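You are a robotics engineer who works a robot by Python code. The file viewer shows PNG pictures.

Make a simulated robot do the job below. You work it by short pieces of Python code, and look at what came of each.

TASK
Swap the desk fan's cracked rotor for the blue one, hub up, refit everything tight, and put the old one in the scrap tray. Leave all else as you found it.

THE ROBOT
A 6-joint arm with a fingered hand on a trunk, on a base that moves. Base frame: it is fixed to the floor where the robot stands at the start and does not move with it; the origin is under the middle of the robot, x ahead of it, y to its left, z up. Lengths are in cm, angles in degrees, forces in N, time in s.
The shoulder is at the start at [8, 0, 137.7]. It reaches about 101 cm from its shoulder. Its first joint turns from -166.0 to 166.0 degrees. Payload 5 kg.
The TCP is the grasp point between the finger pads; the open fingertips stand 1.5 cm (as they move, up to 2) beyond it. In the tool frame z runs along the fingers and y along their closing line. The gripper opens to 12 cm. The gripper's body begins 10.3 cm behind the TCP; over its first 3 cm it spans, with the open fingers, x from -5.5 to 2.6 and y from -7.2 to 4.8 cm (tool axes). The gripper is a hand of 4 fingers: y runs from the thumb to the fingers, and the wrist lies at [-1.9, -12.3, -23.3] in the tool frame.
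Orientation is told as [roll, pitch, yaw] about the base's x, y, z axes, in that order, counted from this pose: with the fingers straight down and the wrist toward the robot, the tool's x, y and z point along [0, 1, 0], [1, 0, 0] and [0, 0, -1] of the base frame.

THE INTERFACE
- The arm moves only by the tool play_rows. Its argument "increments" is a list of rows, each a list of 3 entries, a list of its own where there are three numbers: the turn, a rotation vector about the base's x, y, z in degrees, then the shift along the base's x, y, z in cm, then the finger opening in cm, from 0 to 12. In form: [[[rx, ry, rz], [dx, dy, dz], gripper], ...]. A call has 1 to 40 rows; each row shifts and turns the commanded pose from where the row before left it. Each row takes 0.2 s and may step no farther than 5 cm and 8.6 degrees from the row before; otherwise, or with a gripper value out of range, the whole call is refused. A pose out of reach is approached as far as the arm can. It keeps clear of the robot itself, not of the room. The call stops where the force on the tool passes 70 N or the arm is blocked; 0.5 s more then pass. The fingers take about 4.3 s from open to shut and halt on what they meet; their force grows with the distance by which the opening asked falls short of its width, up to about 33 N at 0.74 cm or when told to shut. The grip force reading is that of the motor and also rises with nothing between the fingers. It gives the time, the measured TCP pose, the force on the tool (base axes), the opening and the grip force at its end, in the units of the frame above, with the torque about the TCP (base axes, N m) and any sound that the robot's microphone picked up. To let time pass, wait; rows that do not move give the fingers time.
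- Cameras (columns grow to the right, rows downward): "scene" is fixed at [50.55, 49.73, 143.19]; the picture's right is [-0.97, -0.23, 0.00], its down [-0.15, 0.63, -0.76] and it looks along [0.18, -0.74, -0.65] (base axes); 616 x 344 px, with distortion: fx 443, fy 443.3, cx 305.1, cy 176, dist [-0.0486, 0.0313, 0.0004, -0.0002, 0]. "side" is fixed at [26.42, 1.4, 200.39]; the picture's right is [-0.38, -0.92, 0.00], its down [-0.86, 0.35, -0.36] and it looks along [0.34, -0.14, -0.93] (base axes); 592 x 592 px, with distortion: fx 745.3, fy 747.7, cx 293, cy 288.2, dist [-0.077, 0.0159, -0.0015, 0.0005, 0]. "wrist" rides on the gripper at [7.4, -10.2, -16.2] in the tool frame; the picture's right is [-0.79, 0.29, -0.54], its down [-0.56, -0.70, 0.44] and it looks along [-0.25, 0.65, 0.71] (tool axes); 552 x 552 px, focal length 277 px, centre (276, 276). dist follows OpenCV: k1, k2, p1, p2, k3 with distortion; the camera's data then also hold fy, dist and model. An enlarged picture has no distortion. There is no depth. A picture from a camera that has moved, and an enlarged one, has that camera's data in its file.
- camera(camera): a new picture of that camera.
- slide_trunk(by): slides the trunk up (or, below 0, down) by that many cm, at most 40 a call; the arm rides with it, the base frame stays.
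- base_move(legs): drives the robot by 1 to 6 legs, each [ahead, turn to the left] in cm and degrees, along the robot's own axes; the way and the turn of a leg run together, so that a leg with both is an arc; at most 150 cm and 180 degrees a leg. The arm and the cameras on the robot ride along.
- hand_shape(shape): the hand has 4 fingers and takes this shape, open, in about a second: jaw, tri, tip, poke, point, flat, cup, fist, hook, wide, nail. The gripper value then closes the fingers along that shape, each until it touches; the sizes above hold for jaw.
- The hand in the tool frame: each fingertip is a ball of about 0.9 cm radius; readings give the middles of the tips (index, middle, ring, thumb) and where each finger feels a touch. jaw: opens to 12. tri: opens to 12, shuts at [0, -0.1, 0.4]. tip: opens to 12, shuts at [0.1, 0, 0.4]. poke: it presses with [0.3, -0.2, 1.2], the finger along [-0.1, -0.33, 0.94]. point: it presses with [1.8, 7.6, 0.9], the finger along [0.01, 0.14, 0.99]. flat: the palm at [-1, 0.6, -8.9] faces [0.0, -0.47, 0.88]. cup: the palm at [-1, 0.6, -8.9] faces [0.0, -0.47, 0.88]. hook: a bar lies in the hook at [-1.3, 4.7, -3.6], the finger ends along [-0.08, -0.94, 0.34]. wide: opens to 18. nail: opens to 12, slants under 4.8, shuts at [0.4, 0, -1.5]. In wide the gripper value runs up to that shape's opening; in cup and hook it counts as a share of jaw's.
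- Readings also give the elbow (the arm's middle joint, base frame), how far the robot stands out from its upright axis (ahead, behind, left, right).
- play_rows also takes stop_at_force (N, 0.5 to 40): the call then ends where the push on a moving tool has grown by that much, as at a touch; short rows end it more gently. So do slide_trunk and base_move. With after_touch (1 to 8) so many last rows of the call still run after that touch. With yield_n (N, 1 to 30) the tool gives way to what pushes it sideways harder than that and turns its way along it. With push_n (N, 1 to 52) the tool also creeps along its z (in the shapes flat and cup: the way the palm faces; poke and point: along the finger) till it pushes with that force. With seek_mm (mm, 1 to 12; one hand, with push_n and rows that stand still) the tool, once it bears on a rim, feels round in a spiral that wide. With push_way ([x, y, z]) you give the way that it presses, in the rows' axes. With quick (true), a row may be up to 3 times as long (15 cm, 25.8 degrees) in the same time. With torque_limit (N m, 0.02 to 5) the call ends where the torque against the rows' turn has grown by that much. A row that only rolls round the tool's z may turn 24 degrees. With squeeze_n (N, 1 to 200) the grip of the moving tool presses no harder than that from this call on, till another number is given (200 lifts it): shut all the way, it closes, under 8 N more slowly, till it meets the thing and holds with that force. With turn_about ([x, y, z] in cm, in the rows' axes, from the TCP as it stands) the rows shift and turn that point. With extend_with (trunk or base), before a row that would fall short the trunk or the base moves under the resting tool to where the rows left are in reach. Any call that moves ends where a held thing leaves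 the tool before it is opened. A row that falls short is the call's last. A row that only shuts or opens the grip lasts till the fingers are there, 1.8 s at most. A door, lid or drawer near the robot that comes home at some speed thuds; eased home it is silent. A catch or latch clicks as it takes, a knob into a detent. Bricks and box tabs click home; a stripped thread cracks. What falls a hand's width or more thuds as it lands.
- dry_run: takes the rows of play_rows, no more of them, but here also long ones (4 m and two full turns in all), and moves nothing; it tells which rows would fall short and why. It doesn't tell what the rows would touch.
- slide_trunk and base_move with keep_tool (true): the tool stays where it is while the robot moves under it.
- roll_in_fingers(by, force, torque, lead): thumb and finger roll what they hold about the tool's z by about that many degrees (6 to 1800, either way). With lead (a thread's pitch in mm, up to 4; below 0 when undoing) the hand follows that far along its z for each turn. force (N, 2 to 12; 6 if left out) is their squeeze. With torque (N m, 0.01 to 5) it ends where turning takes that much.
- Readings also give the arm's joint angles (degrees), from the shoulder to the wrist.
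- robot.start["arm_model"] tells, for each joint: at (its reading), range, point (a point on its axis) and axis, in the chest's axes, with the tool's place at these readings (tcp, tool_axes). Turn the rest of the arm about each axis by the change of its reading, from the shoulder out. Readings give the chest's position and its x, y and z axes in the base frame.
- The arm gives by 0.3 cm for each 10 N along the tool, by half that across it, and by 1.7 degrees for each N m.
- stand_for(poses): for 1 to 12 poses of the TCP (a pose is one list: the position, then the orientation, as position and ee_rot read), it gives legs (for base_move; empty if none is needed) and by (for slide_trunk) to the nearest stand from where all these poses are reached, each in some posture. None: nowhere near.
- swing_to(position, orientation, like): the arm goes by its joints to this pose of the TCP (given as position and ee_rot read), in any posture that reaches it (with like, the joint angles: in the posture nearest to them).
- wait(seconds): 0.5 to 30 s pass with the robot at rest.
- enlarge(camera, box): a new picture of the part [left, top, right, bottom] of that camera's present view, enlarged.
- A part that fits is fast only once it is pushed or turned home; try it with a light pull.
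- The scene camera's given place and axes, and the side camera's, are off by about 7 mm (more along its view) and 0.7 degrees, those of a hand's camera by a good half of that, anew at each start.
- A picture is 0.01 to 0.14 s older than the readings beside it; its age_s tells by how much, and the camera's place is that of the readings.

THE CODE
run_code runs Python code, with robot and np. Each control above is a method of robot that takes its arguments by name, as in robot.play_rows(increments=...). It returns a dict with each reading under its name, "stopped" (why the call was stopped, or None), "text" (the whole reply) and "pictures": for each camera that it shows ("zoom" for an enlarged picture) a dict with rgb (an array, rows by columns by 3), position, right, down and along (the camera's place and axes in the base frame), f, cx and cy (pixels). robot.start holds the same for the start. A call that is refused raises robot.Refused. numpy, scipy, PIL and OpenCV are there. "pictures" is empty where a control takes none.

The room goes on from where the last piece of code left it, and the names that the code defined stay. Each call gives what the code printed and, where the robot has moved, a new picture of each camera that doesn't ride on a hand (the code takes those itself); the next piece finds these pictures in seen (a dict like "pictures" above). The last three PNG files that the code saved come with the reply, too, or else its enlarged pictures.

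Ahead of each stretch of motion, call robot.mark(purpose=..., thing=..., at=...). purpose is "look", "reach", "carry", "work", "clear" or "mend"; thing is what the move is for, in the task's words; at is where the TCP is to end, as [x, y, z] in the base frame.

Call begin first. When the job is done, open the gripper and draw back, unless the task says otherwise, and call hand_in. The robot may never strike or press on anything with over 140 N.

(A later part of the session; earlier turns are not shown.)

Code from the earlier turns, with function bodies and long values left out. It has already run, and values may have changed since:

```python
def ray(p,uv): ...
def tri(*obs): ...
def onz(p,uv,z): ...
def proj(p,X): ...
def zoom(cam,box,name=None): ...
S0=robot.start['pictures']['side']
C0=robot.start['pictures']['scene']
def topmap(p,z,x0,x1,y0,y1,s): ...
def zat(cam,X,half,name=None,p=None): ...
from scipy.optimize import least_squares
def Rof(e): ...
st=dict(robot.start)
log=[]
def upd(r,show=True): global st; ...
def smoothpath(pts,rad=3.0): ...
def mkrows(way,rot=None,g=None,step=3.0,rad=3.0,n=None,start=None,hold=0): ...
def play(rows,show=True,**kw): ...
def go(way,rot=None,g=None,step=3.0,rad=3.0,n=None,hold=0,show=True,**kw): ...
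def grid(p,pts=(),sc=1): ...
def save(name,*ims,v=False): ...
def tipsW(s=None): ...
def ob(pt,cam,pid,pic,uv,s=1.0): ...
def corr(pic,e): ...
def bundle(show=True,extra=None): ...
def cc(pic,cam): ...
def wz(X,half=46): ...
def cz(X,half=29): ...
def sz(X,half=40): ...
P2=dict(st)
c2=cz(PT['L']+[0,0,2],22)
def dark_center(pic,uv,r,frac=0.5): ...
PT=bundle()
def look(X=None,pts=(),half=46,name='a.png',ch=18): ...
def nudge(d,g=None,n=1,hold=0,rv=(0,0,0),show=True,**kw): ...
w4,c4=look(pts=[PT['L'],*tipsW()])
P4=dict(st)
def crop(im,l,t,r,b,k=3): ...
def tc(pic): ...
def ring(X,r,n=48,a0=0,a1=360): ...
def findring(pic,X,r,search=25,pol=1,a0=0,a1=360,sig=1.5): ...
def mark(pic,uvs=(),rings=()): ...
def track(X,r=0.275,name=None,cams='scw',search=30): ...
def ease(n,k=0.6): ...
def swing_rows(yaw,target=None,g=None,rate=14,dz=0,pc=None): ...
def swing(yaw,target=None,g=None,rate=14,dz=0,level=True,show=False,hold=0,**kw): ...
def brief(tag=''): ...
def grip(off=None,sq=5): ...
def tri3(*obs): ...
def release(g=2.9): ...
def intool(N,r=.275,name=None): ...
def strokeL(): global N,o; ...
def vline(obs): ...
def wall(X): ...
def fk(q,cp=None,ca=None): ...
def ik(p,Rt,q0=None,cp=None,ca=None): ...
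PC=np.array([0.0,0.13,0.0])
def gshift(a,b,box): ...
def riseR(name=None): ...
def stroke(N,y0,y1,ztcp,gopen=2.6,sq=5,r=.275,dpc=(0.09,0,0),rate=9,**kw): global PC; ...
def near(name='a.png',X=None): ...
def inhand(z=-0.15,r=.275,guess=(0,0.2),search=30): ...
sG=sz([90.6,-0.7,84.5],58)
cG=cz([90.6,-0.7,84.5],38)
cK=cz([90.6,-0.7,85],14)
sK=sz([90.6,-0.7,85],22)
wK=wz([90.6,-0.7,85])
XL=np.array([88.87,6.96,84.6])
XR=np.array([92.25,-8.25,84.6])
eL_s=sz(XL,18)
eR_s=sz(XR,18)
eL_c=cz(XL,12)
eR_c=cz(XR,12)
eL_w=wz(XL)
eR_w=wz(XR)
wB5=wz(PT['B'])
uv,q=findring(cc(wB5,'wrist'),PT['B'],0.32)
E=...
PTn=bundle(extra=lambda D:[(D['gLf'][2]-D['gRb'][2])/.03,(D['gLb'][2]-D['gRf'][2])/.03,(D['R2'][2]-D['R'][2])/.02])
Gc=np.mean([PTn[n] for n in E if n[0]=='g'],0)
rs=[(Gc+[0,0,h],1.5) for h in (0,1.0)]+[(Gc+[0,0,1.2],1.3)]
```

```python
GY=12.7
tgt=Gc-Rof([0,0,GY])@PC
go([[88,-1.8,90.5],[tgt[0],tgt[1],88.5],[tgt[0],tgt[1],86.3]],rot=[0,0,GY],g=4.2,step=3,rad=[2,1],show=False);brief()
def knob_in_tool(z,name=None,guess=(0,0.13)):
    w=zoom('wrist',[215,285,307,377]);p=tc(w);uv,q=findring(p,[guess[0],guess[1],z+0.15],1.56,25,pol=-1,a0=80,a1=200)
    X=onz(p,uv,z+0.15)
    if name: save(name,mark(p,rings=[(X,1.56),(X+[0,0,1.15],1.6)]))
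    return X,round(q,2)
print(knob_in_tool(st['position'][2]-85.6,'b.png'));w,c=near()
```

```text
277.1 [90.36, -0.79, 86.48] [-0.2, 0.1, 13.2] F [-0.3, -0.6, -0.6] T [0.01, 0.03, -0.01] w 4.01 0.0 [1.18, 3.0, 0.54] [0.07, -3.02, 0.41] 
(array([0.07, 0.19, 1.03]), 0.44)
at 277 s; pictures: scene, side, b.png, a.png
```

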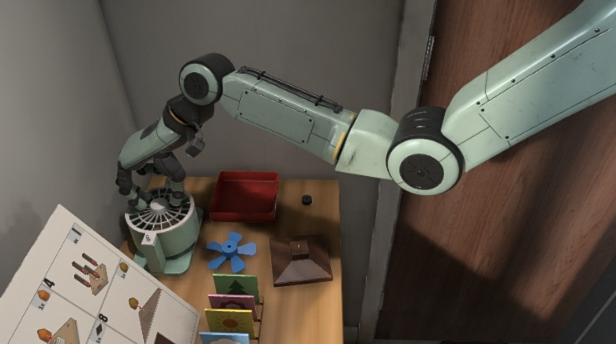

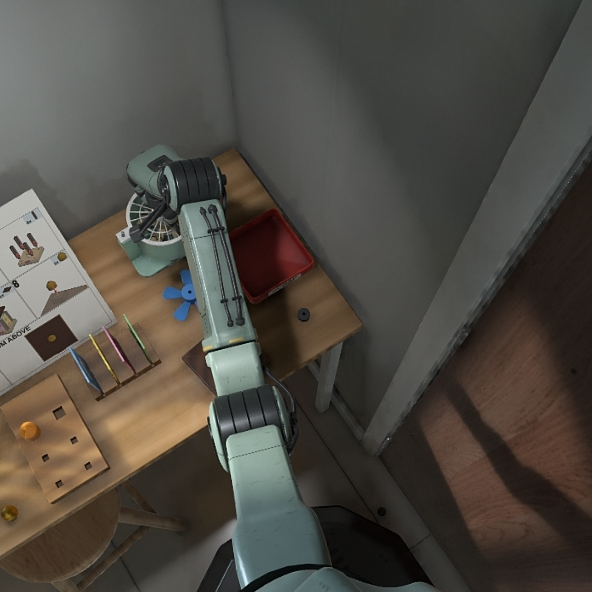

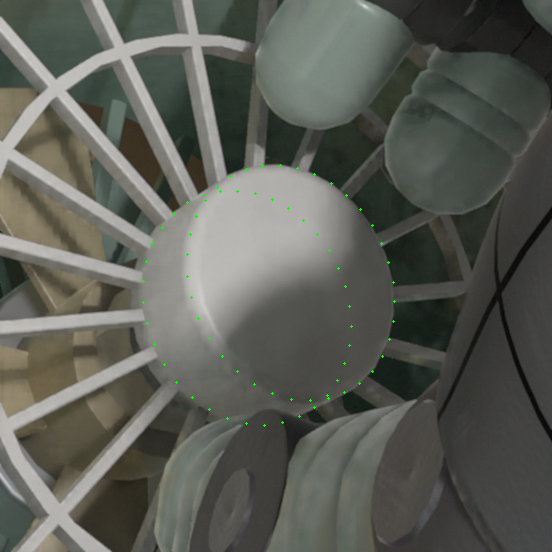

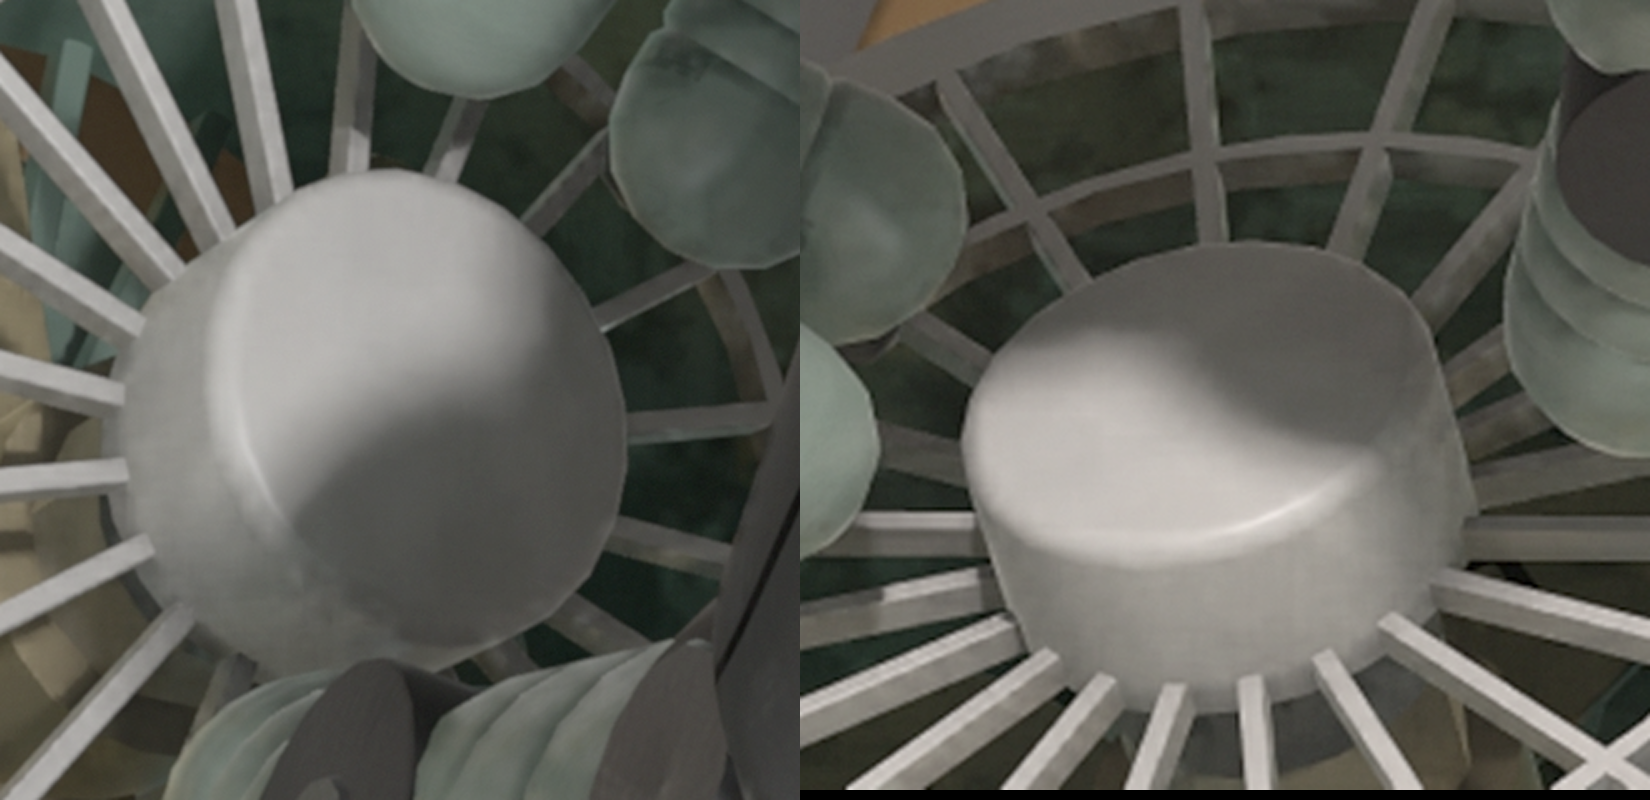

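```python
nudge([0.05,0.08,-1.2],n=10,g=3.3,show=False,stop_at_force=2);print(st['text'])
grip(None,5);print(st['text'])
print(knob_in_tool(st['position'][2]-85.6,'b.png'));w,c=near()
```

```text
t: 278.9
position: [90.52, -0.69, 85.99]
ee_rot: [-0.2, 0.0, 13.2]
ft_force: [-0.3, -0.4, -0.3]
wrist_torque: [-0.03, 0.01, 0.0]
width: 3.3
grasp_force: 0.0
shape: tri
fingertips: [[1.18, 2.49, 0.51], [-1.1, 2.57, 0.33], [-3.3, -0.83, -6.51], [-0.01, -2.7, 0.41]]
touch: [-, -, -, [0.52, -3.04, 1.49]]
joint angles: [18.7, 32.6, 0.0, 70.3, 13.2, -68.3, -22.0]
elbow: [45.15, -0.81, 105.56]
joints allow a turn about the tool's z of: [100.0, -50.0]
trunk travel left (down, up): [-65.6, 18.4]
robot x, y, heading: [12.6, 1.36, 11.1]
stands out: [83.5, 29.6, 33.8, 33.8]
chest position: [12.58, 1.21, 137.51]
chest axes: [[0.9817, 0.1906, 0.0], [-0.1906, 0.9817, 0.0001], [0.0, -0.0001, 1.0]]
stopped in row 7: the force on the tool changed by as much as was asked; the commanded pose now lies on the row's line, as far along as the tool got
t: 280.4
position: [90.53, -0.69, 85.99]
ee_rot: [-0.2, 0.0, 13.1]
ft_force: [0.4, -0.4, 1.0]
mean force: [0.5, 0.25, 0.96]
wrist_torque: [0.01, 0.0, 0.01]
width: 2.3
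grasp_force: 3.9
shape: tri
fingertips: [[1.26, 2.02, 0.5], [-1.15, 1.85, 0.41], [-3.27, -0.8, -7.08], [-0.02, -2.26, 0.49]]
touch: [[0.9, 1.36, 0.62], [-0.71, 1.12, 0.59], -, [0.19, -1.77, 0.57]]
joint angles: [18.7, 32.6, 0.0, 70.3, 13.2, -68.3, -22.0]
elbow: [45.15, -0.81, 105.56]
joints allow a turn about the tool's z of: [100.0, -50.0]
trunk travel left (down, up): [-65.6, 18.4]
robot x, y, heading: [12.6, 1.36, 11.1]
stands out: [83.1, 29.6, 33.8, 33.8]
chest position: [12.58, 1.21, 137.51]
chest axes: [[0.9817, 0.1906, 0.0], [-0.1906, 0.9817, 0.0001], [0.0, -0.0001, 1.0]]
(array([-0.02,  0.09,  0.54]), 0.19)
at 280 s; pictures: scene, side, b.png, a.png
```

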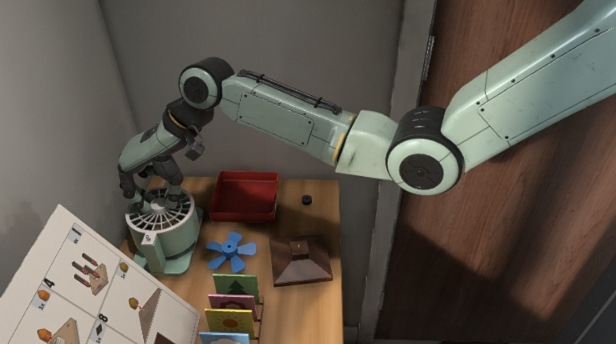

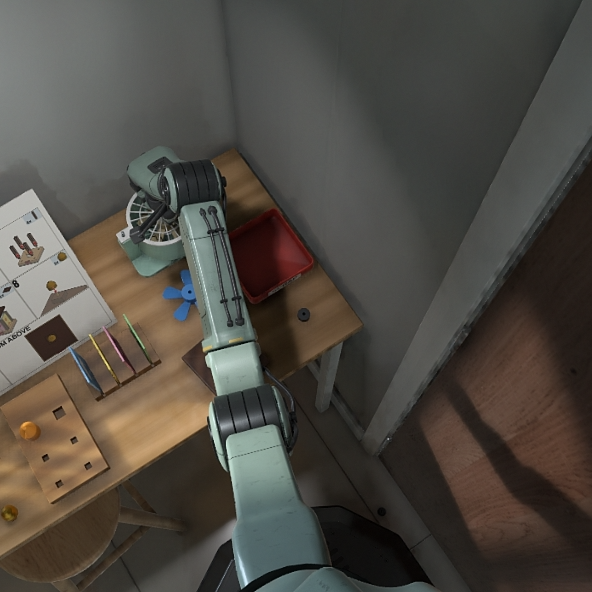

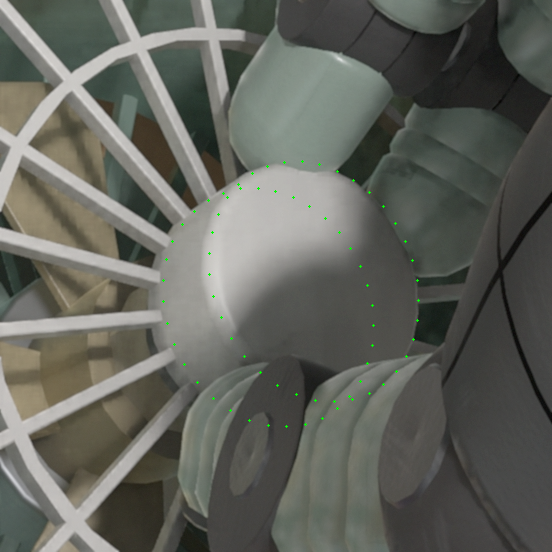

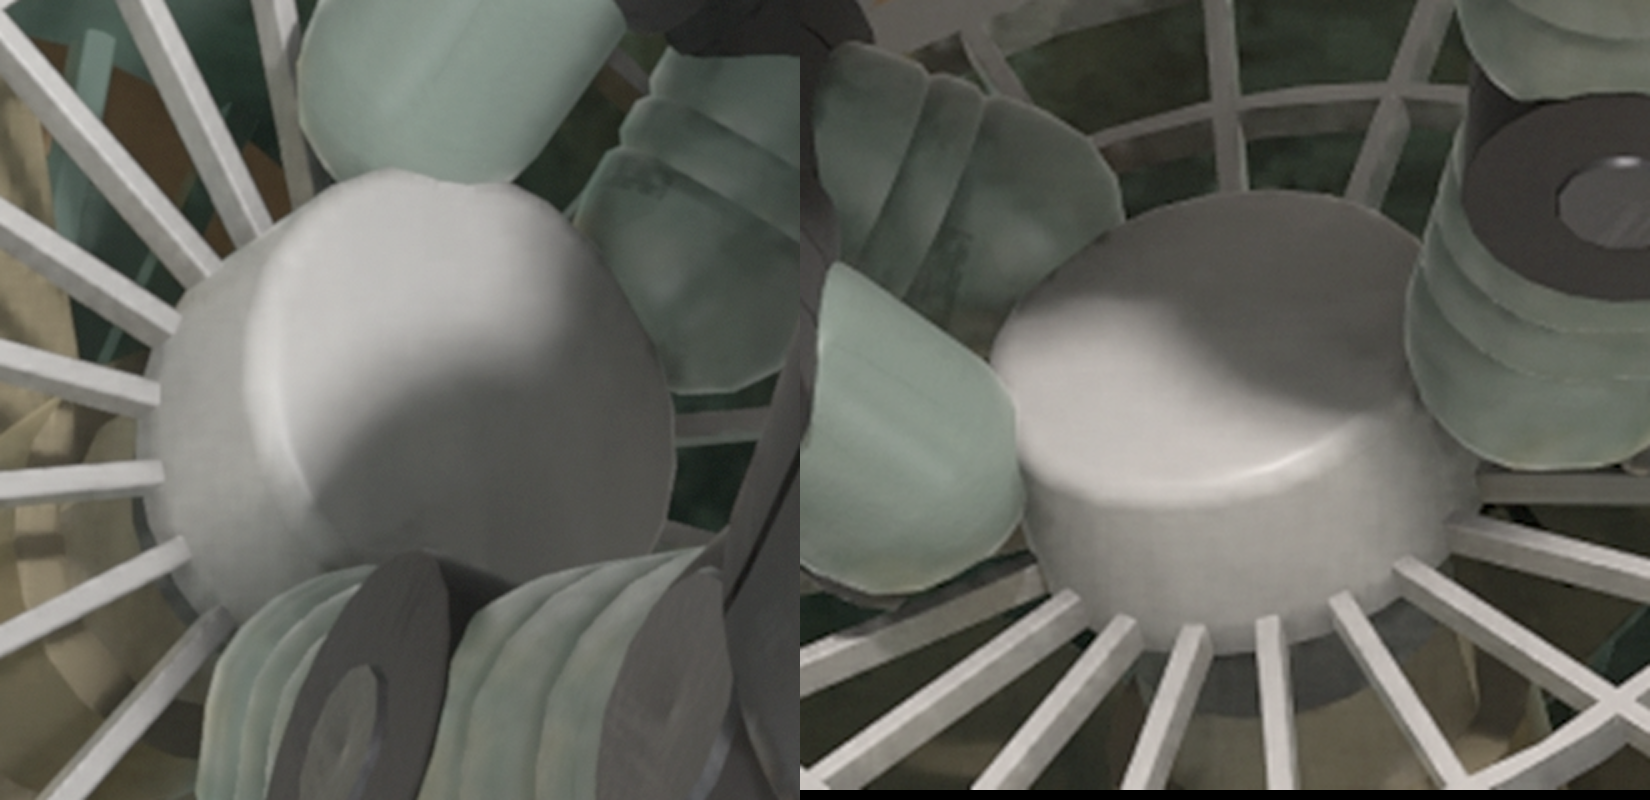

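```python
robot.mark(purpose='carry',thing="fan guard",at=[58.3,13.1,76.9])
guardPick=dict(st);g0=zoom('wrist',[130,230,330,430])
nudge([0,0,0.6],n=3,show=False,stop_at_force=3);brief();g1=zoom('wrist',[130,230,330,430]);print(gshift(g0,g1,(150,200,290,380)))
assert not st['stopped']
nudge([0,0,1.3],n=4,show=False,stop_at_force=3);brief();g2=zoom('wrist',[130,230,330,430]);print(gshift(g1,g2,(150,200,290,380)))
save('a.png',grid(g0),grid(g1),grid(g2));cG2=cz([90.6,-0.7,84.5],38);sG2=sz([90.6,-0.7,84.5],58);save('b.png',grid(cG2),grid(sG2));print(st['text'])
```

```text
281.5 [90.54, -0.65, 86.47] [-0.2, 0.0, 13.1] F [1.0, 0.0, -0.2] T [-0.03, -0.03, -0.01] w 2.23 5.2 [1.26, 2.02, 0.5] [-0.02, -2.26, 0.49] 
(array([-1.55811697,  2.0261928 ]), 0.5698590278625488)
 282.6 [90.29, -0.72, 87.78] [-0.2, 0.0, 13.2] F [-0.8, 0.1, 0.1] T [-0.03, 0.0, -0.01] w 2.17 4.6 [1.03, 1.96, 0.46] [-0.02, -2.26, 0.49] 
(array([-0.47392762,  1.29485506]), 0.43751809000968933)
t: 282.6
position: [90.29, -0.72, 87.78]
ee_rot: [-0.2, 0.0, 13.2]
ft_force: [-0.8, 0.1, 0.1]
wrist_torque: [-0.03, 0.0, -0.01]
width: 2.17
grasp_force: 4.6
shape: tri
fingertips: [[1.03, 1.96, 0.46], [-1.15, 1.85, 0.41], [-3.24, -0.62, -7.55], [-0.02, -2.26, 0.49]]
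touch: [[0.84, 1.38, 0.51], [-0.86, 1.19, 0.41], -, [0.07, -1.5, 0.5]]
joint angles: [18.7, 32.7, 0.0, 73.1, 13.0, -71.0, -21.3]
elbow: [45.23, -0.53, 105.7]
joints allow a turn about the tool's z of: [110.0, -60.0]
trunk travel left (down, up): [-65.6, 18.4]
robot x, y, heading: [12.6, 1.36, 11.1]
stands out: [82.9, 29.6, 33.8, 33.8]
chest position: [12.58, 1.22, 137.51]
chest axes: [[0.9817, 0.1906, 0.0], [-0.1906, 0.9817, 0.0], [0.0, 0.0, 1.0]]
at 283 s; pictures: scene, side, a.png, b.png
```

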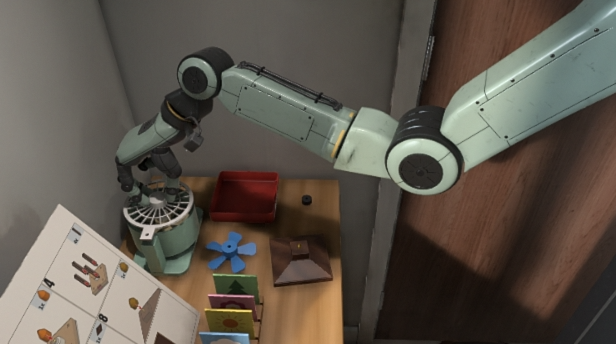

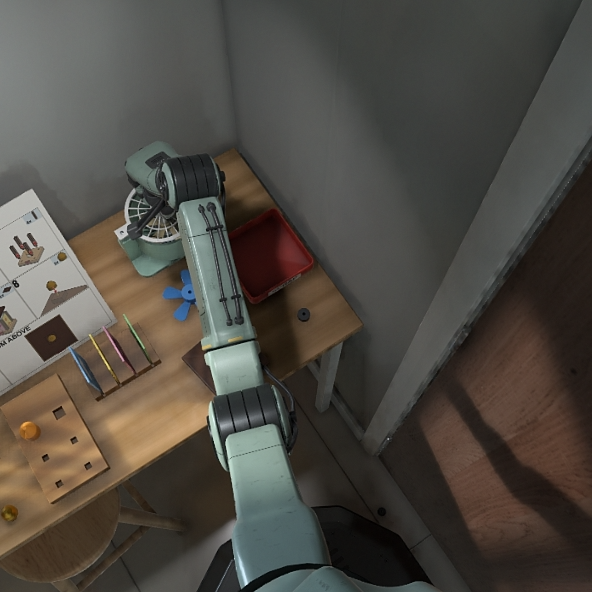

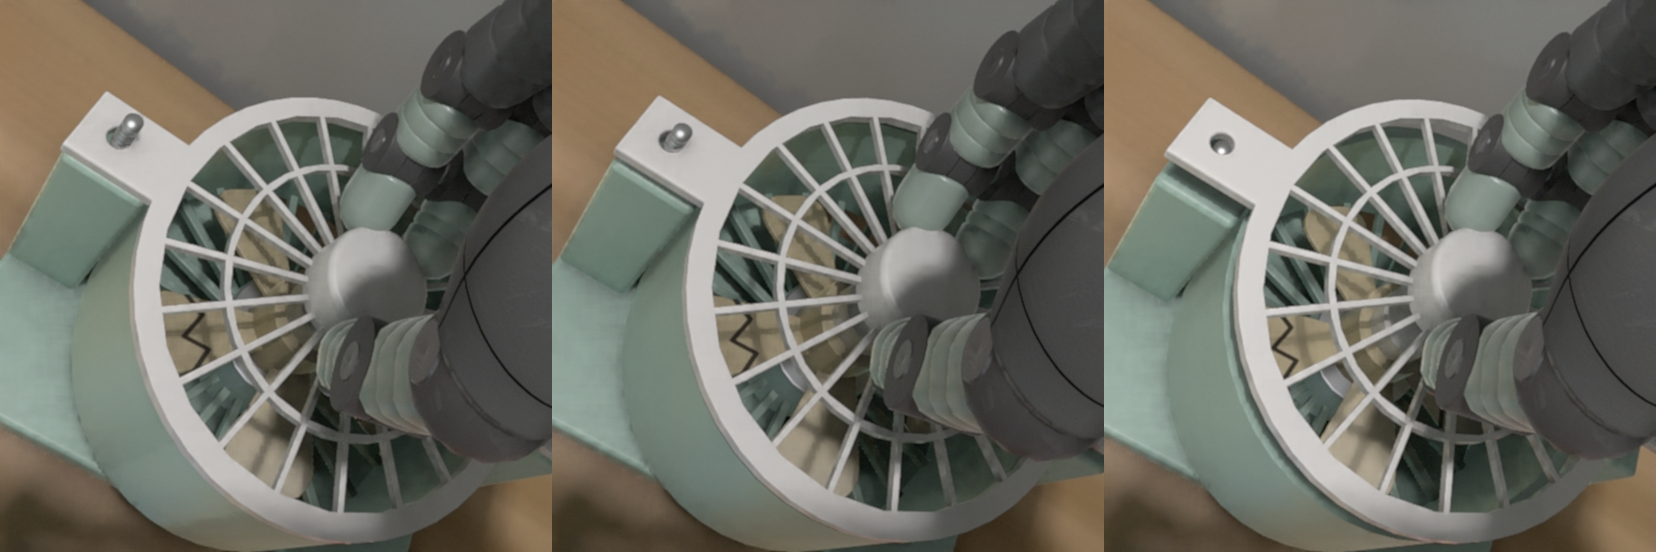

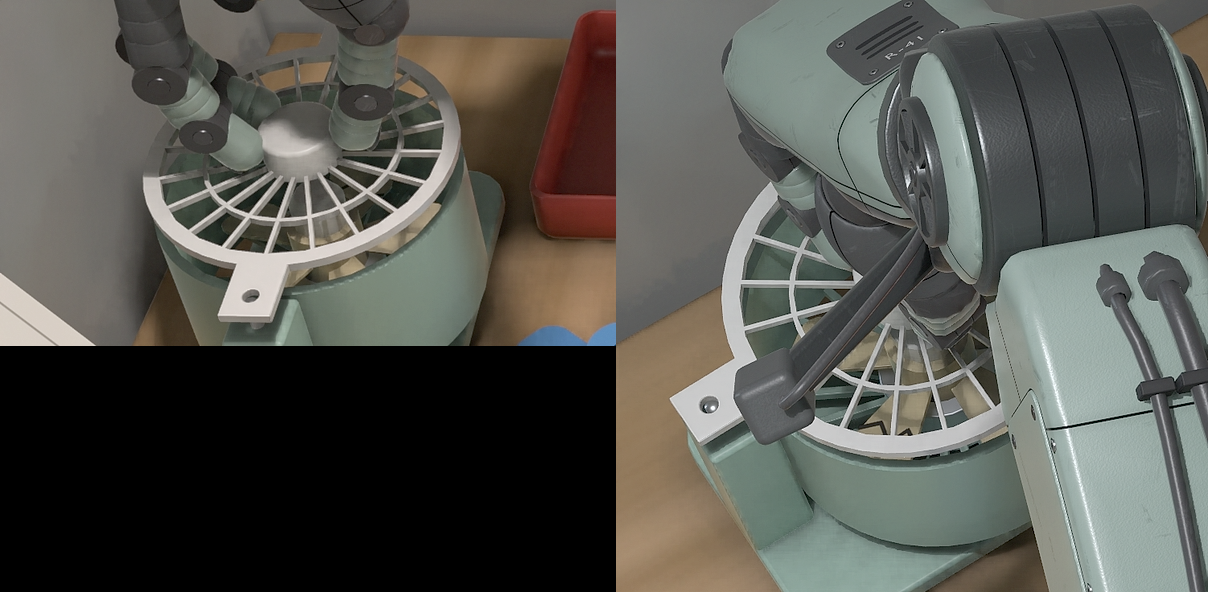

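```python
print(tri((cc(S0,'side'),(123,316)),(cc(C0,'scene'),(213,274))),tri((cc(S0,'side'),(146,346)),(cc(C0,'scene'),(257,276))))
def earhole():
    w=zoom('wrist',[130,235,222,327]);p=tc(w);uv,q=findring(p,[7.8,0,1.75],0.35,40,pol=0);return onz(p,uv,1.75),uv.round(1),round(q,2)
e0=earhole();print(e0)
go([[89.8,-0.7,89],[74,-0.5,87]],step=2.5,rad=1,show=False);brief();e1=earhole();print(e1)
assert not st['stopped'] and np.abs(e1[1]-e0[1]).max()<10
go([[60,2.5,85],[58.3,13.1,83.5],[58.3,13.1,77.5]],rot=[0,0,GY],step=2.5,rad=[5,2.5],show=False);brief();print(earhole())
assert not st['stopped']
save('a.png',grid(robot.camera(camera='wrist')['pictures']['wrist']),grid(cz([60,10,78],60)))
```

```text
(array([74.76, 11.48, 84.72]), [0.13, 0.13]) (array([68.36,  9.62, 83.97]), [0.2, 0.2])
(array([7.76, 0.02, 1.75]), array([256.9, 281.4]), 0.24)
 285.0 [74.1, -0.49, 86.9] [-0.3, -0.2, 13.0] F [-0.3, -0.2, -0.6] T [-0.02, 0.0, -0.02] w 2.25 4.5 [1.19, 2.0, 0.52] [-0.04, -2.34, 0.27] 
(array([ 7.77, -0.15,  1.75]), array([248.8, 291.3]), 0.26)
 288.7 [58.14, 13.09, 77.51] [0.5, 0.2, 13.0] F [-0.5, 0.7, -0.5] T [0.02, 0.01, 0.06] w 2.25 5.1 [1.16, 1.98, 0.57] [-0.03, -2.25, 0.4] 
(array([ 7.79, -0.03,  1.75]), array([252.1, 283.5]), 0.32)
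at 289 s; pictures: scene, side, a.png
```

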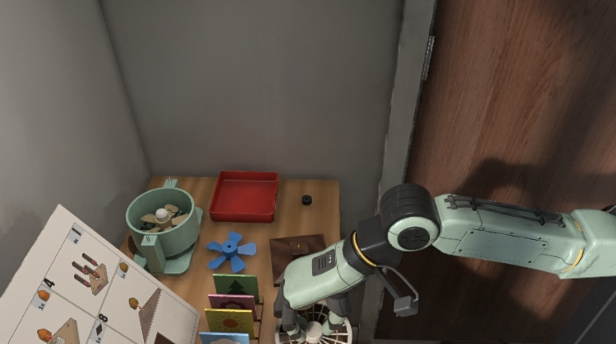

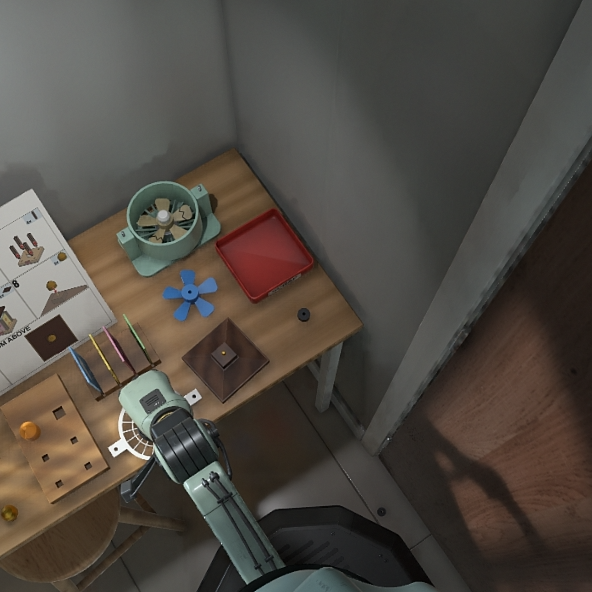

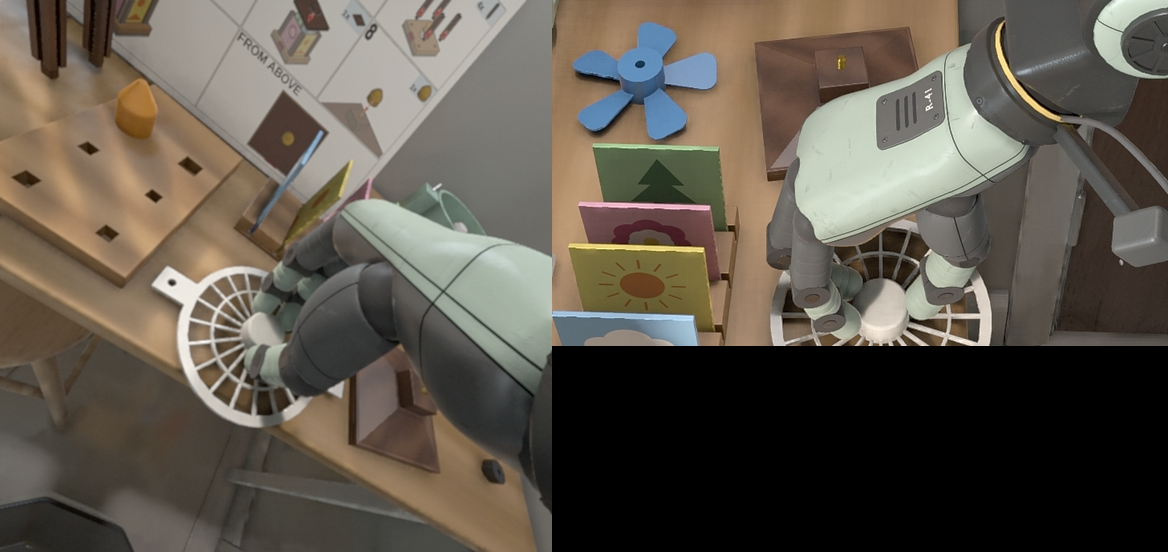

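```python
nudge([0.15,0,-1.0],n=10,show=False,stop_at_force=1.5);brief();print(earhole())
robot.mark(purpose='clear',thing="fan guard",at=[58.3,13.1,84])
release(3.6);brief();print(earhole());parkG=dict(st)
XS=np.array([90.6,-0.65,82])
s1=sz(XS,42);c1_=cz(XS,30);s2=sz(XS,18);c2_=cz(XS,13)
save('a.png',grid(s1),grid(c1_));save('b.png',grid(s2),grid(c2_))
```

```text
290.9 [58.46, 13.05, 76.91] [0.5, 0.1, 13.0] F [-0.1, 0.2, 0.9] T [0.01, -0.08, -0.01] w 2.26 4.6 [1.16, 1.98, 0.57] [0.04, -2.28, 0.35] stopped in row 9: the force on the tool changed by as much as was asked; the commanded pose now lies on the row's line, as far along as the tool got
(array([7.82, 0.06, 1.75]), array([254.1, 277. ]), 0.31)
 292.4 [58.45, 13.05, 76.89] [0.5, 0.1, 13.0] F [-0.01, 0.22, 0.31] T [0.04, 0.02, 0.02] w 3.7 0.1 [1.14, 2.87, 0.45] [-0.08, -2.83, 0.3] 
(array([ 7.82, -0.03,  1.75]), array([250.6, 282.2]), 0.32)
at 292 s; pictures: scene, side, a.png, b.png
```

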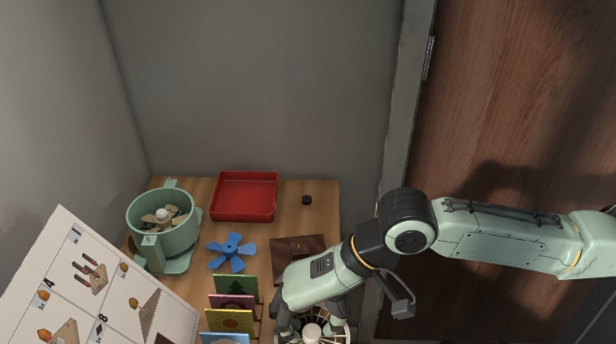

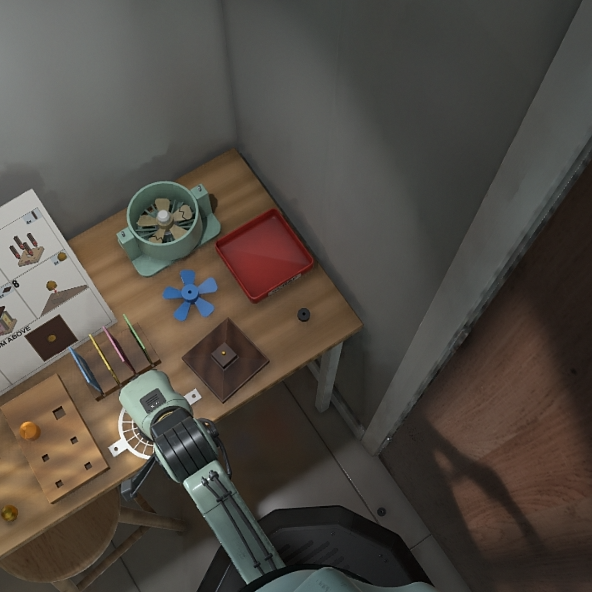

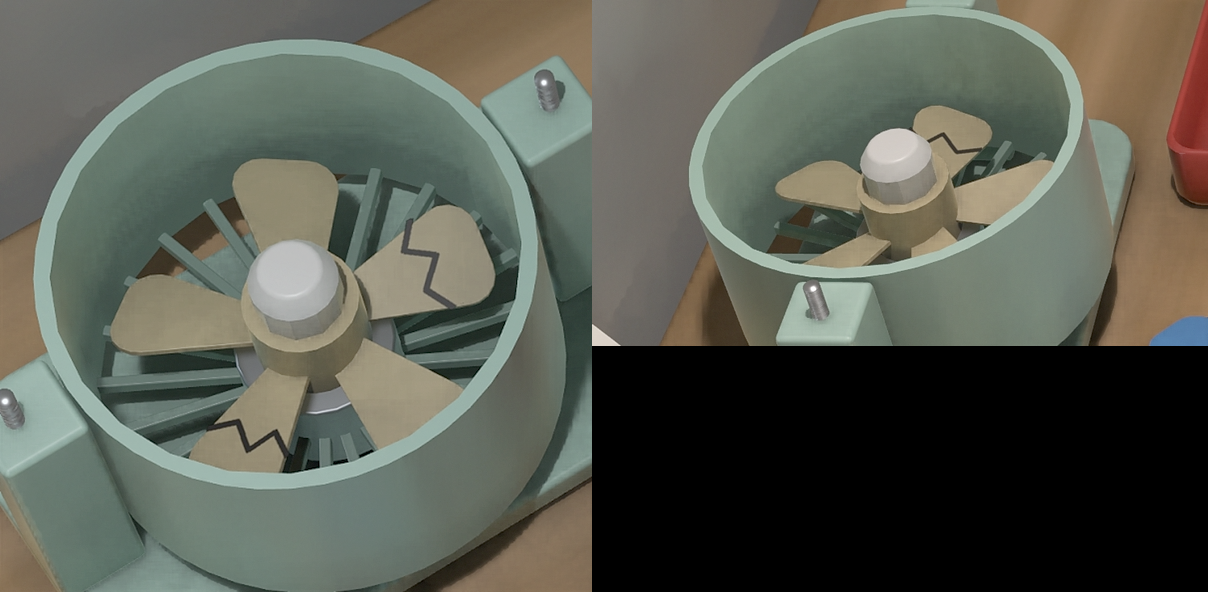

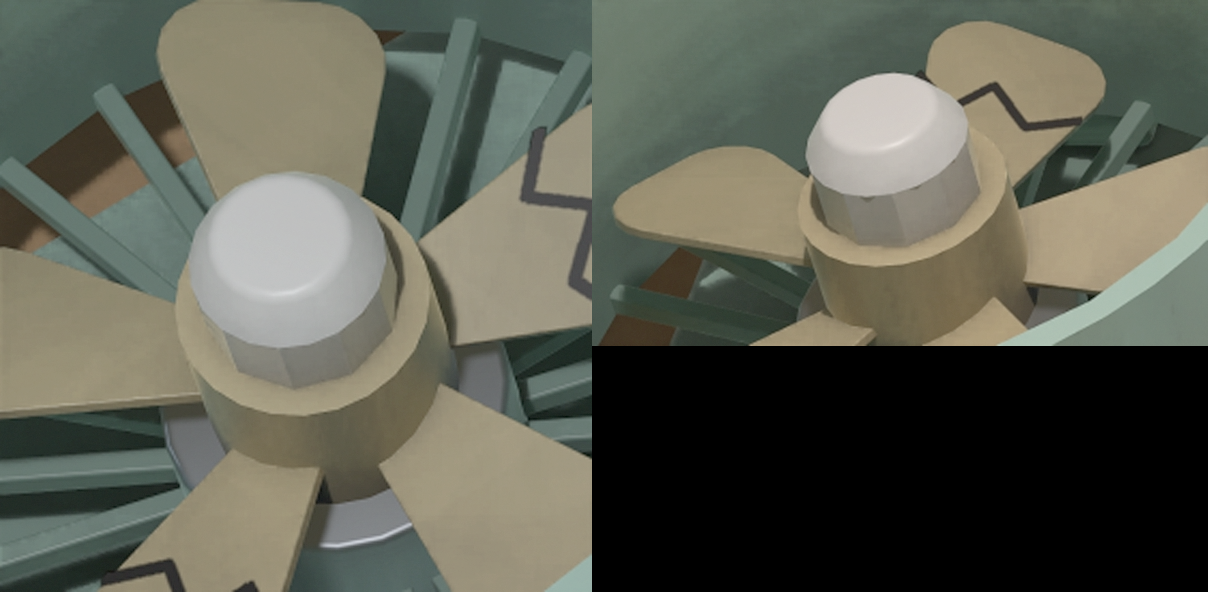

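```python
ps,pc=cc(s2,'side'),cc(c2_,'scene')
print('top',tri((ps,(280,237)),(pc,(291,110))));print('shoulder',tri((ps,(288,260)),(pc,(295,140))));print('hub',tri((ps,(304,302)),(pc,(310,193))))
print('rim',tri((cc(s1,'side'),(286,264)),(cc(c1_,'scene'),(294,144))))
def fitcircle(obs,X0,r0,fixr=False,tilt=False):
    def f(x):
        out=[]
        for p,uvs in obs:
            for uv in uvs:
                o_,d=ray(p,uv);P=o_+d*(x[2]-o_[2])/d[2];out.append(np.linalg.norm(P[:2]-x[:2])-(r0 if fixr else x[3]))
        return out
    s=least_squares(f,np.r_[X0,r0]);return s.x.round(3),np.abs(s.fun).max().round(3)
H=fitcircle([(ps,[(176,310),(196,365),(250,405),(300,415),(370,395),(420,345),(432,290),(405,230)]),(pc,[(206,212),(230,252),(286,266),(345,255),(400,212),(414,172),(400,145)])],XS,1.4);print('hubtop',H)
Sh=fitcircle([(ps,[(189,265),(205,312),(245,339),(285,347),(340,333),(378,293),(387,255)]),(pc,[(215,153),(235,186),(275,196),(325,186),(365,155),(377,122)])],XS,1.1);print('shoulder',Sh)
Rm=fitcircle([(cc(s1,'side'),[(34,285),(90,425),(270,489),(450,428),(537,255),(500,140),(300,40),(120,110)]),(cc(c1_,'scene'),[(97,180),(150,257),(270,279),(400,238),(491,110),(460,40),(350,9),(200,48)])],XS,6);print('rim',Rm)
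ax=Sh[0][:2]
rs=[([*ax,H[0][2]],1.4),([*ax,Sh[0][2]],1.1),([*ax,Sh[0][2]+.6],.7),([*ax,Rm[0][2]],5.9)]
save('a.png',mark(ps,rings=rs),mark(pc,rings=rs));save('b.png',mark(cc(s1,'side'),rings=rs),mark(cc(c1_,'scene'),rings=rs))
print('blade root top',tri((ps,(440,385)),(pc,(404,298))),tri((ps,(234,450)),(pc,(280,328))))
```

```text
top (array([90.55, -0.65, 83.47]), [0.01, 0.01])
shoulder (array([90.61, -0.65, 82.82]), [0.01, 0.01])
hub (array([90.64, -0.66, 81.68]), [0.02, 0.02])
rim (array([90.77, -0.61, 83.46]), [0.02, 0.02])
hubtop (array([90.645, -0.668, 81.684,  1.489]), np.float64(0.035))
shoulder (array([90.604, -0.659, 82.842,  1.156]), np.float64(0.021))
rim (array([90.535, -0.606, 83.882,  6.28 ]), np.float64(0.116))
blade root top (array([90.67, -1.89, 78.2 ]), [0.12, 0.12]) (array([90.35,  0.77, 80.15]), [0.4, 0.4])
at 292 s; pictures: a.png, b.png
```

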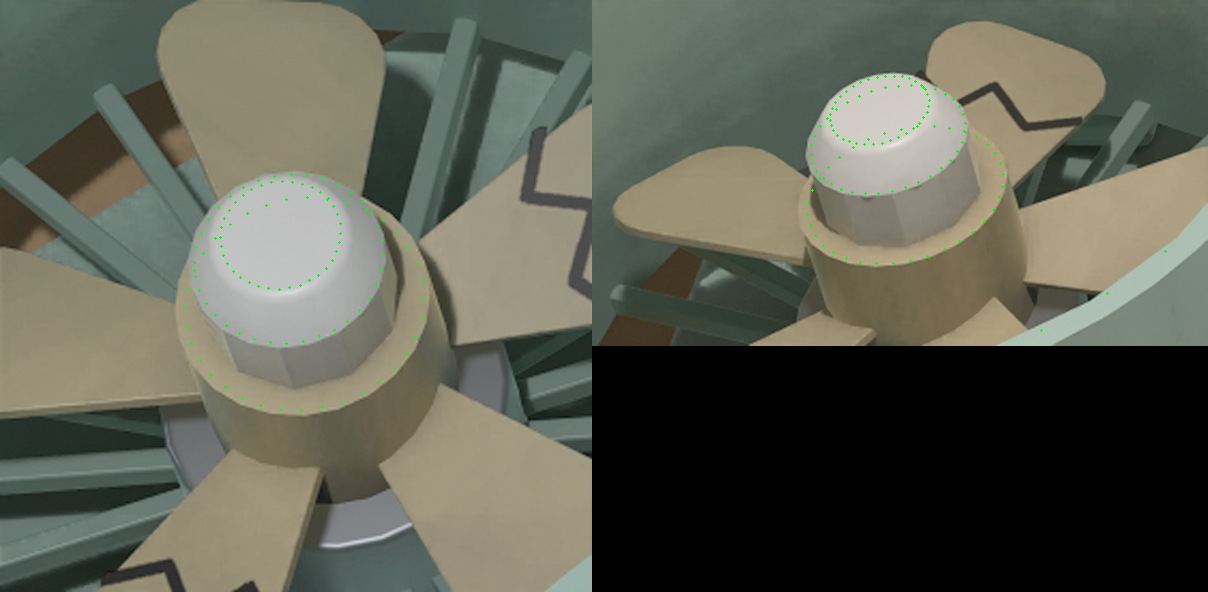

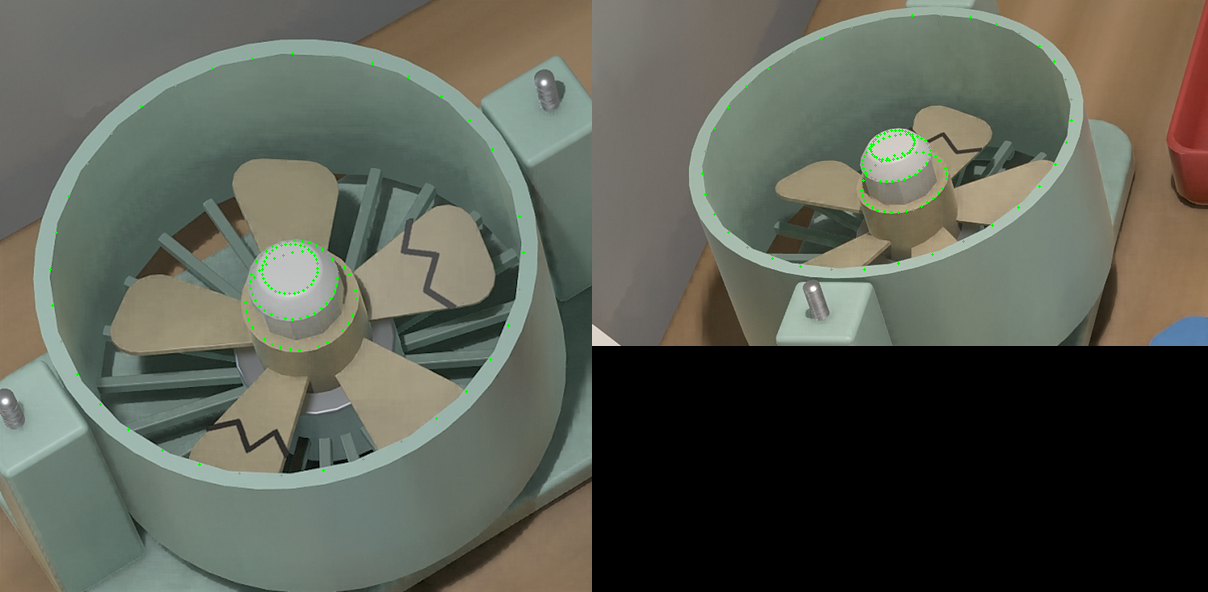

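```python
def on_toolx(p,uv,s,x):
    Rt=Rof(s['ee_rot']);o_,d=ray(p,uv);o_=Rt.T@(o_-s['position']);d=Rt.T@d;return (o_+d*(x-o_[0])/d[0]).round(2)
sLift=[l for l in log if l['t']==282.6][0]
p=cc(cG2,'scene')
for n,uv,x in (('iDIP',(203,138),2.1),('iDIP out',(179,135),2.1),('iPIP',(159,86),2.1),('iPIP out',(132,86),2.1),('tIP',(366,103),1.1),('tIP out',(393,103),1.1),('itip',(242,151),1.1),('ttip',(350,130),0)):
    print(n,on_toolx(p,uv,sLift,x))
p=cc(c4,'scene')
for n,uv,x in (('tip-shape iDIP',(655-552,150),1.0),('out',(607-552,145),1.0),('tIP',(995-552,124),1.1),('itip',(747-552,163),0),('ttip',(975-552,163),0)):
    print(n,on_toolx(p,uv,P4,x))
p=cc(c2,'scene')
for n,uv,x in (('tip-shape open4 iDIP',(82,125),1.0),('PIP',(3,25),1.1),('tIP',(452,108),1.1)):
    print(n,on_toolx(p,uv,P2,x))
save('a.png',crop(grid(cG2),100,0,470,200,4))
```

```text
iDIP [ 2.1   3.05 -0.78]
iDIP out [ 2.1   3.96 -0.95]
iPIP [ 2.1   4.04 -3.57]
iPIP out [ 2.1   5.08 -3.58]
tIP [ 1.1  -3.37 -1.72]
tIP out [ 1.1  -4.44 -1.72]
itip [1.1  2.2  0.92]
ttip [ 0.   -1.94  0.8 ]
tip-shape iDIP [ 1.    2.93 -0.94]
out [ 1.    3.77 -1.04]
tIP [ 1.1  -3.47 -1.99]
itip [0.   1.99 0.5 ]
ttip [ 0.   -2.25  0.32]
tip-shape open4 iDIP [ 1.    3.88 -1.03]
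PIP [ 1.1   4.58 -4.06]
tIP [ 1.1  -4.25 -1.95]
at 292 s; pictures: a.png
```

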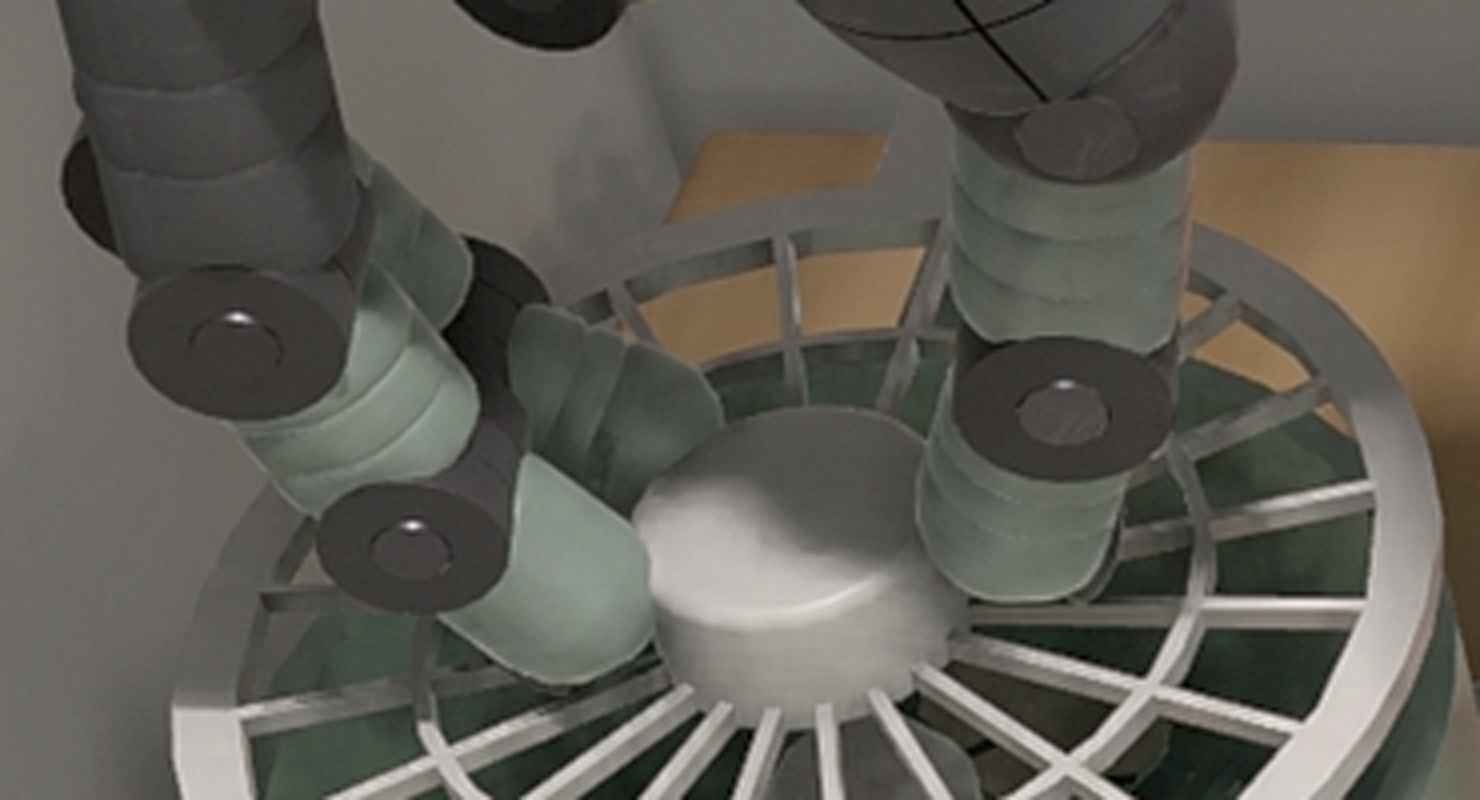

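```python
AX=np.array([90.61,-0.65]);NS=np.array([*AX,82.84])
robot.mark(purpose='reach',thing="rotor's spinner cap",at=[90.6,-0.65,83.0])
p0=np.array(st['position']);tg=NS-Rof([0,0,-68])@PC
rows=mkrows([p0+[0,0,12],[82,-0.5,93.5],[tg[0],tg[1],93.5]],rot=[0,0,-68],g=2.8,step=4,rad=[5,4])
# keep the hand's yaw till the fingers are clear of the knob and the rack
n=len(rows);rv=np.sum([r_[0] for r_ in rows],0);e=np.r_[np.zeros(5),ease(n-5)]
for i,r_ in enumerate(rows):
    r_[0]=(rv*e[i]).tolist()
    if i<3: r_[2]=3.6
print(n,np.abs(rv[2]*e).max())
cp=np.array(st['chest position'])-[0,0,8]
for yaw in (-68,-30,0,30,60,68):
    q,er=ik([90.6,-.65,83],Rof([0,0,yaw]),cp=cp);_,Rt,pts,axs=fk(q,cp)
    print(yaw,q.round(),round(er,2),'wrist',np.round(wall(pts[5]),1),'elbow',pts[3].round(1))
print(robot.dry_run(increments=rows)['text'])
```

```text
19 7.485912554041846
-68 [  4.  42.   0.  61. -35. -92.  70.] 0.0 wrist [15.  33.1] elbow [ 50.5   6.2 102. ]
-30 [ 10.  33.   0.  78. -18. -79.  29.] 0.0 wrist [21.3 28. ] elbow [45.9  3.2 97.5]
0 [ 16.  32.   0.  79.   3. -75.  -5.] 0.0 wrist [23.2 21.9] elbow [45.5  0.4 97.3]
30 [ 22.  38.   0.  70.  23. -79. -39.] 0.0 wrist [21.7 15.6] elbow [47.9 -2.4 99.7]
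60 [ 24.  49.   0.  49.  35. -86. -72.] 0.0 wrist [17.3 10.9] elbow [ 52.8  -4.6 105.7]
68 [ 24.  53.   0.  40.  37. -87. -81.] 0.0 wrist [15.8 10.1] elbow [ 54.5  -5.1 108.4]
every row is in reach
fingertips at the last pose, as now bent (base frame): [[92.5, -2.7, 93.0], [90.5, -3.4, 93.2], [87.1, -0.9, 100.2], [89.4, 2.1, 93.2]]
at 292 s; pictures: scene, side
```

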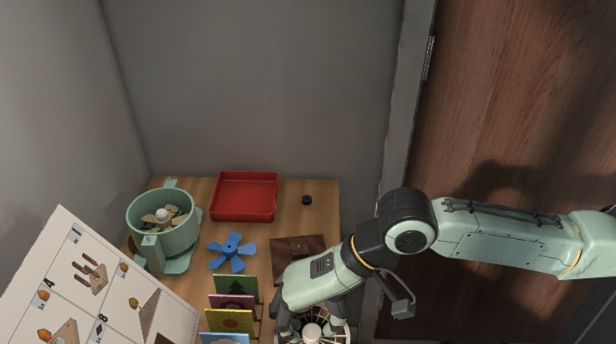

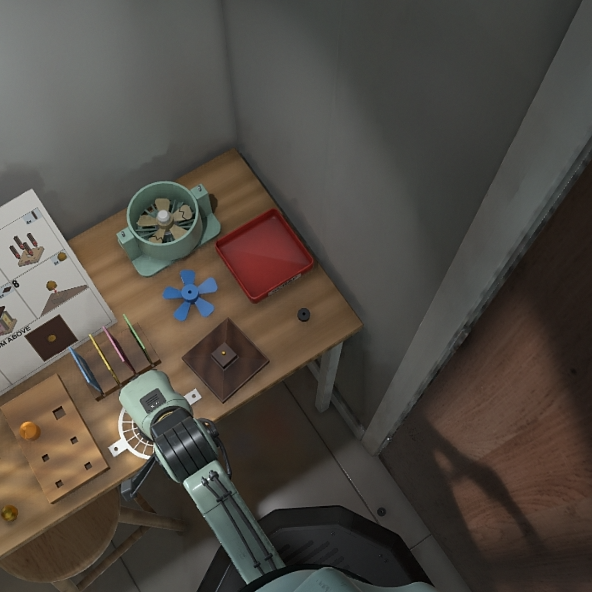

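```python
play(rows,False);brief();assert not st['stopped']
upd(robot.slide_trunk(by=-8),False);brief()
def cap_in_tool(zsh,name=None,guess=None,search=30):
    guess=PC if guess is None else guess
    w=zoom('wrist',[215,285,307,377]);p=tc(w);uv,q=findring(p,[guess[0],guess[1],zsh],1.15,search,pol=0,a0=-30,a1=200,sig=1.2)
    X=onz(p,uv,zsh)
    if name: save(name,crop(mark(p,rings=[(X,1.15),(X-[0,0,.6],.7),(X+[0,0,1.16],1.5)]),0,0,552,552,1.6))
    return X,round(q,2)
print(cap_in_tool(st['position'][2]-82.84,'a.png'))
save('b.png',grid(sz([90.6,-.65,86],45)),grid(cz([90.6,-.65,86],35)))
```

```text
296.7 [90.55, -0.41, 93.48] [-0.4, 0.1, -68.2] F [0.2, -1.2, 0.0] T [0.04, 0.01, 0.0] w 2.96 0.0 [1.09, 2.31, 0.44] [0.01, -2.45, 0.31] 
 298.2 [90.38, -0.47, 85.54] [-0.1, 0.1, -68.0] F [-0.3, 0.1, 0.5] T [0.01, -0.03, -0.03] w 2.96 0.0 [1.09, 2.31, 0.44] [0.01, -2.45, 0.31] 
(array([-0.06,  0.17,  2.7 ]), 0.27)
at 298 s; pictures: scene, side, a.png, b.png
```

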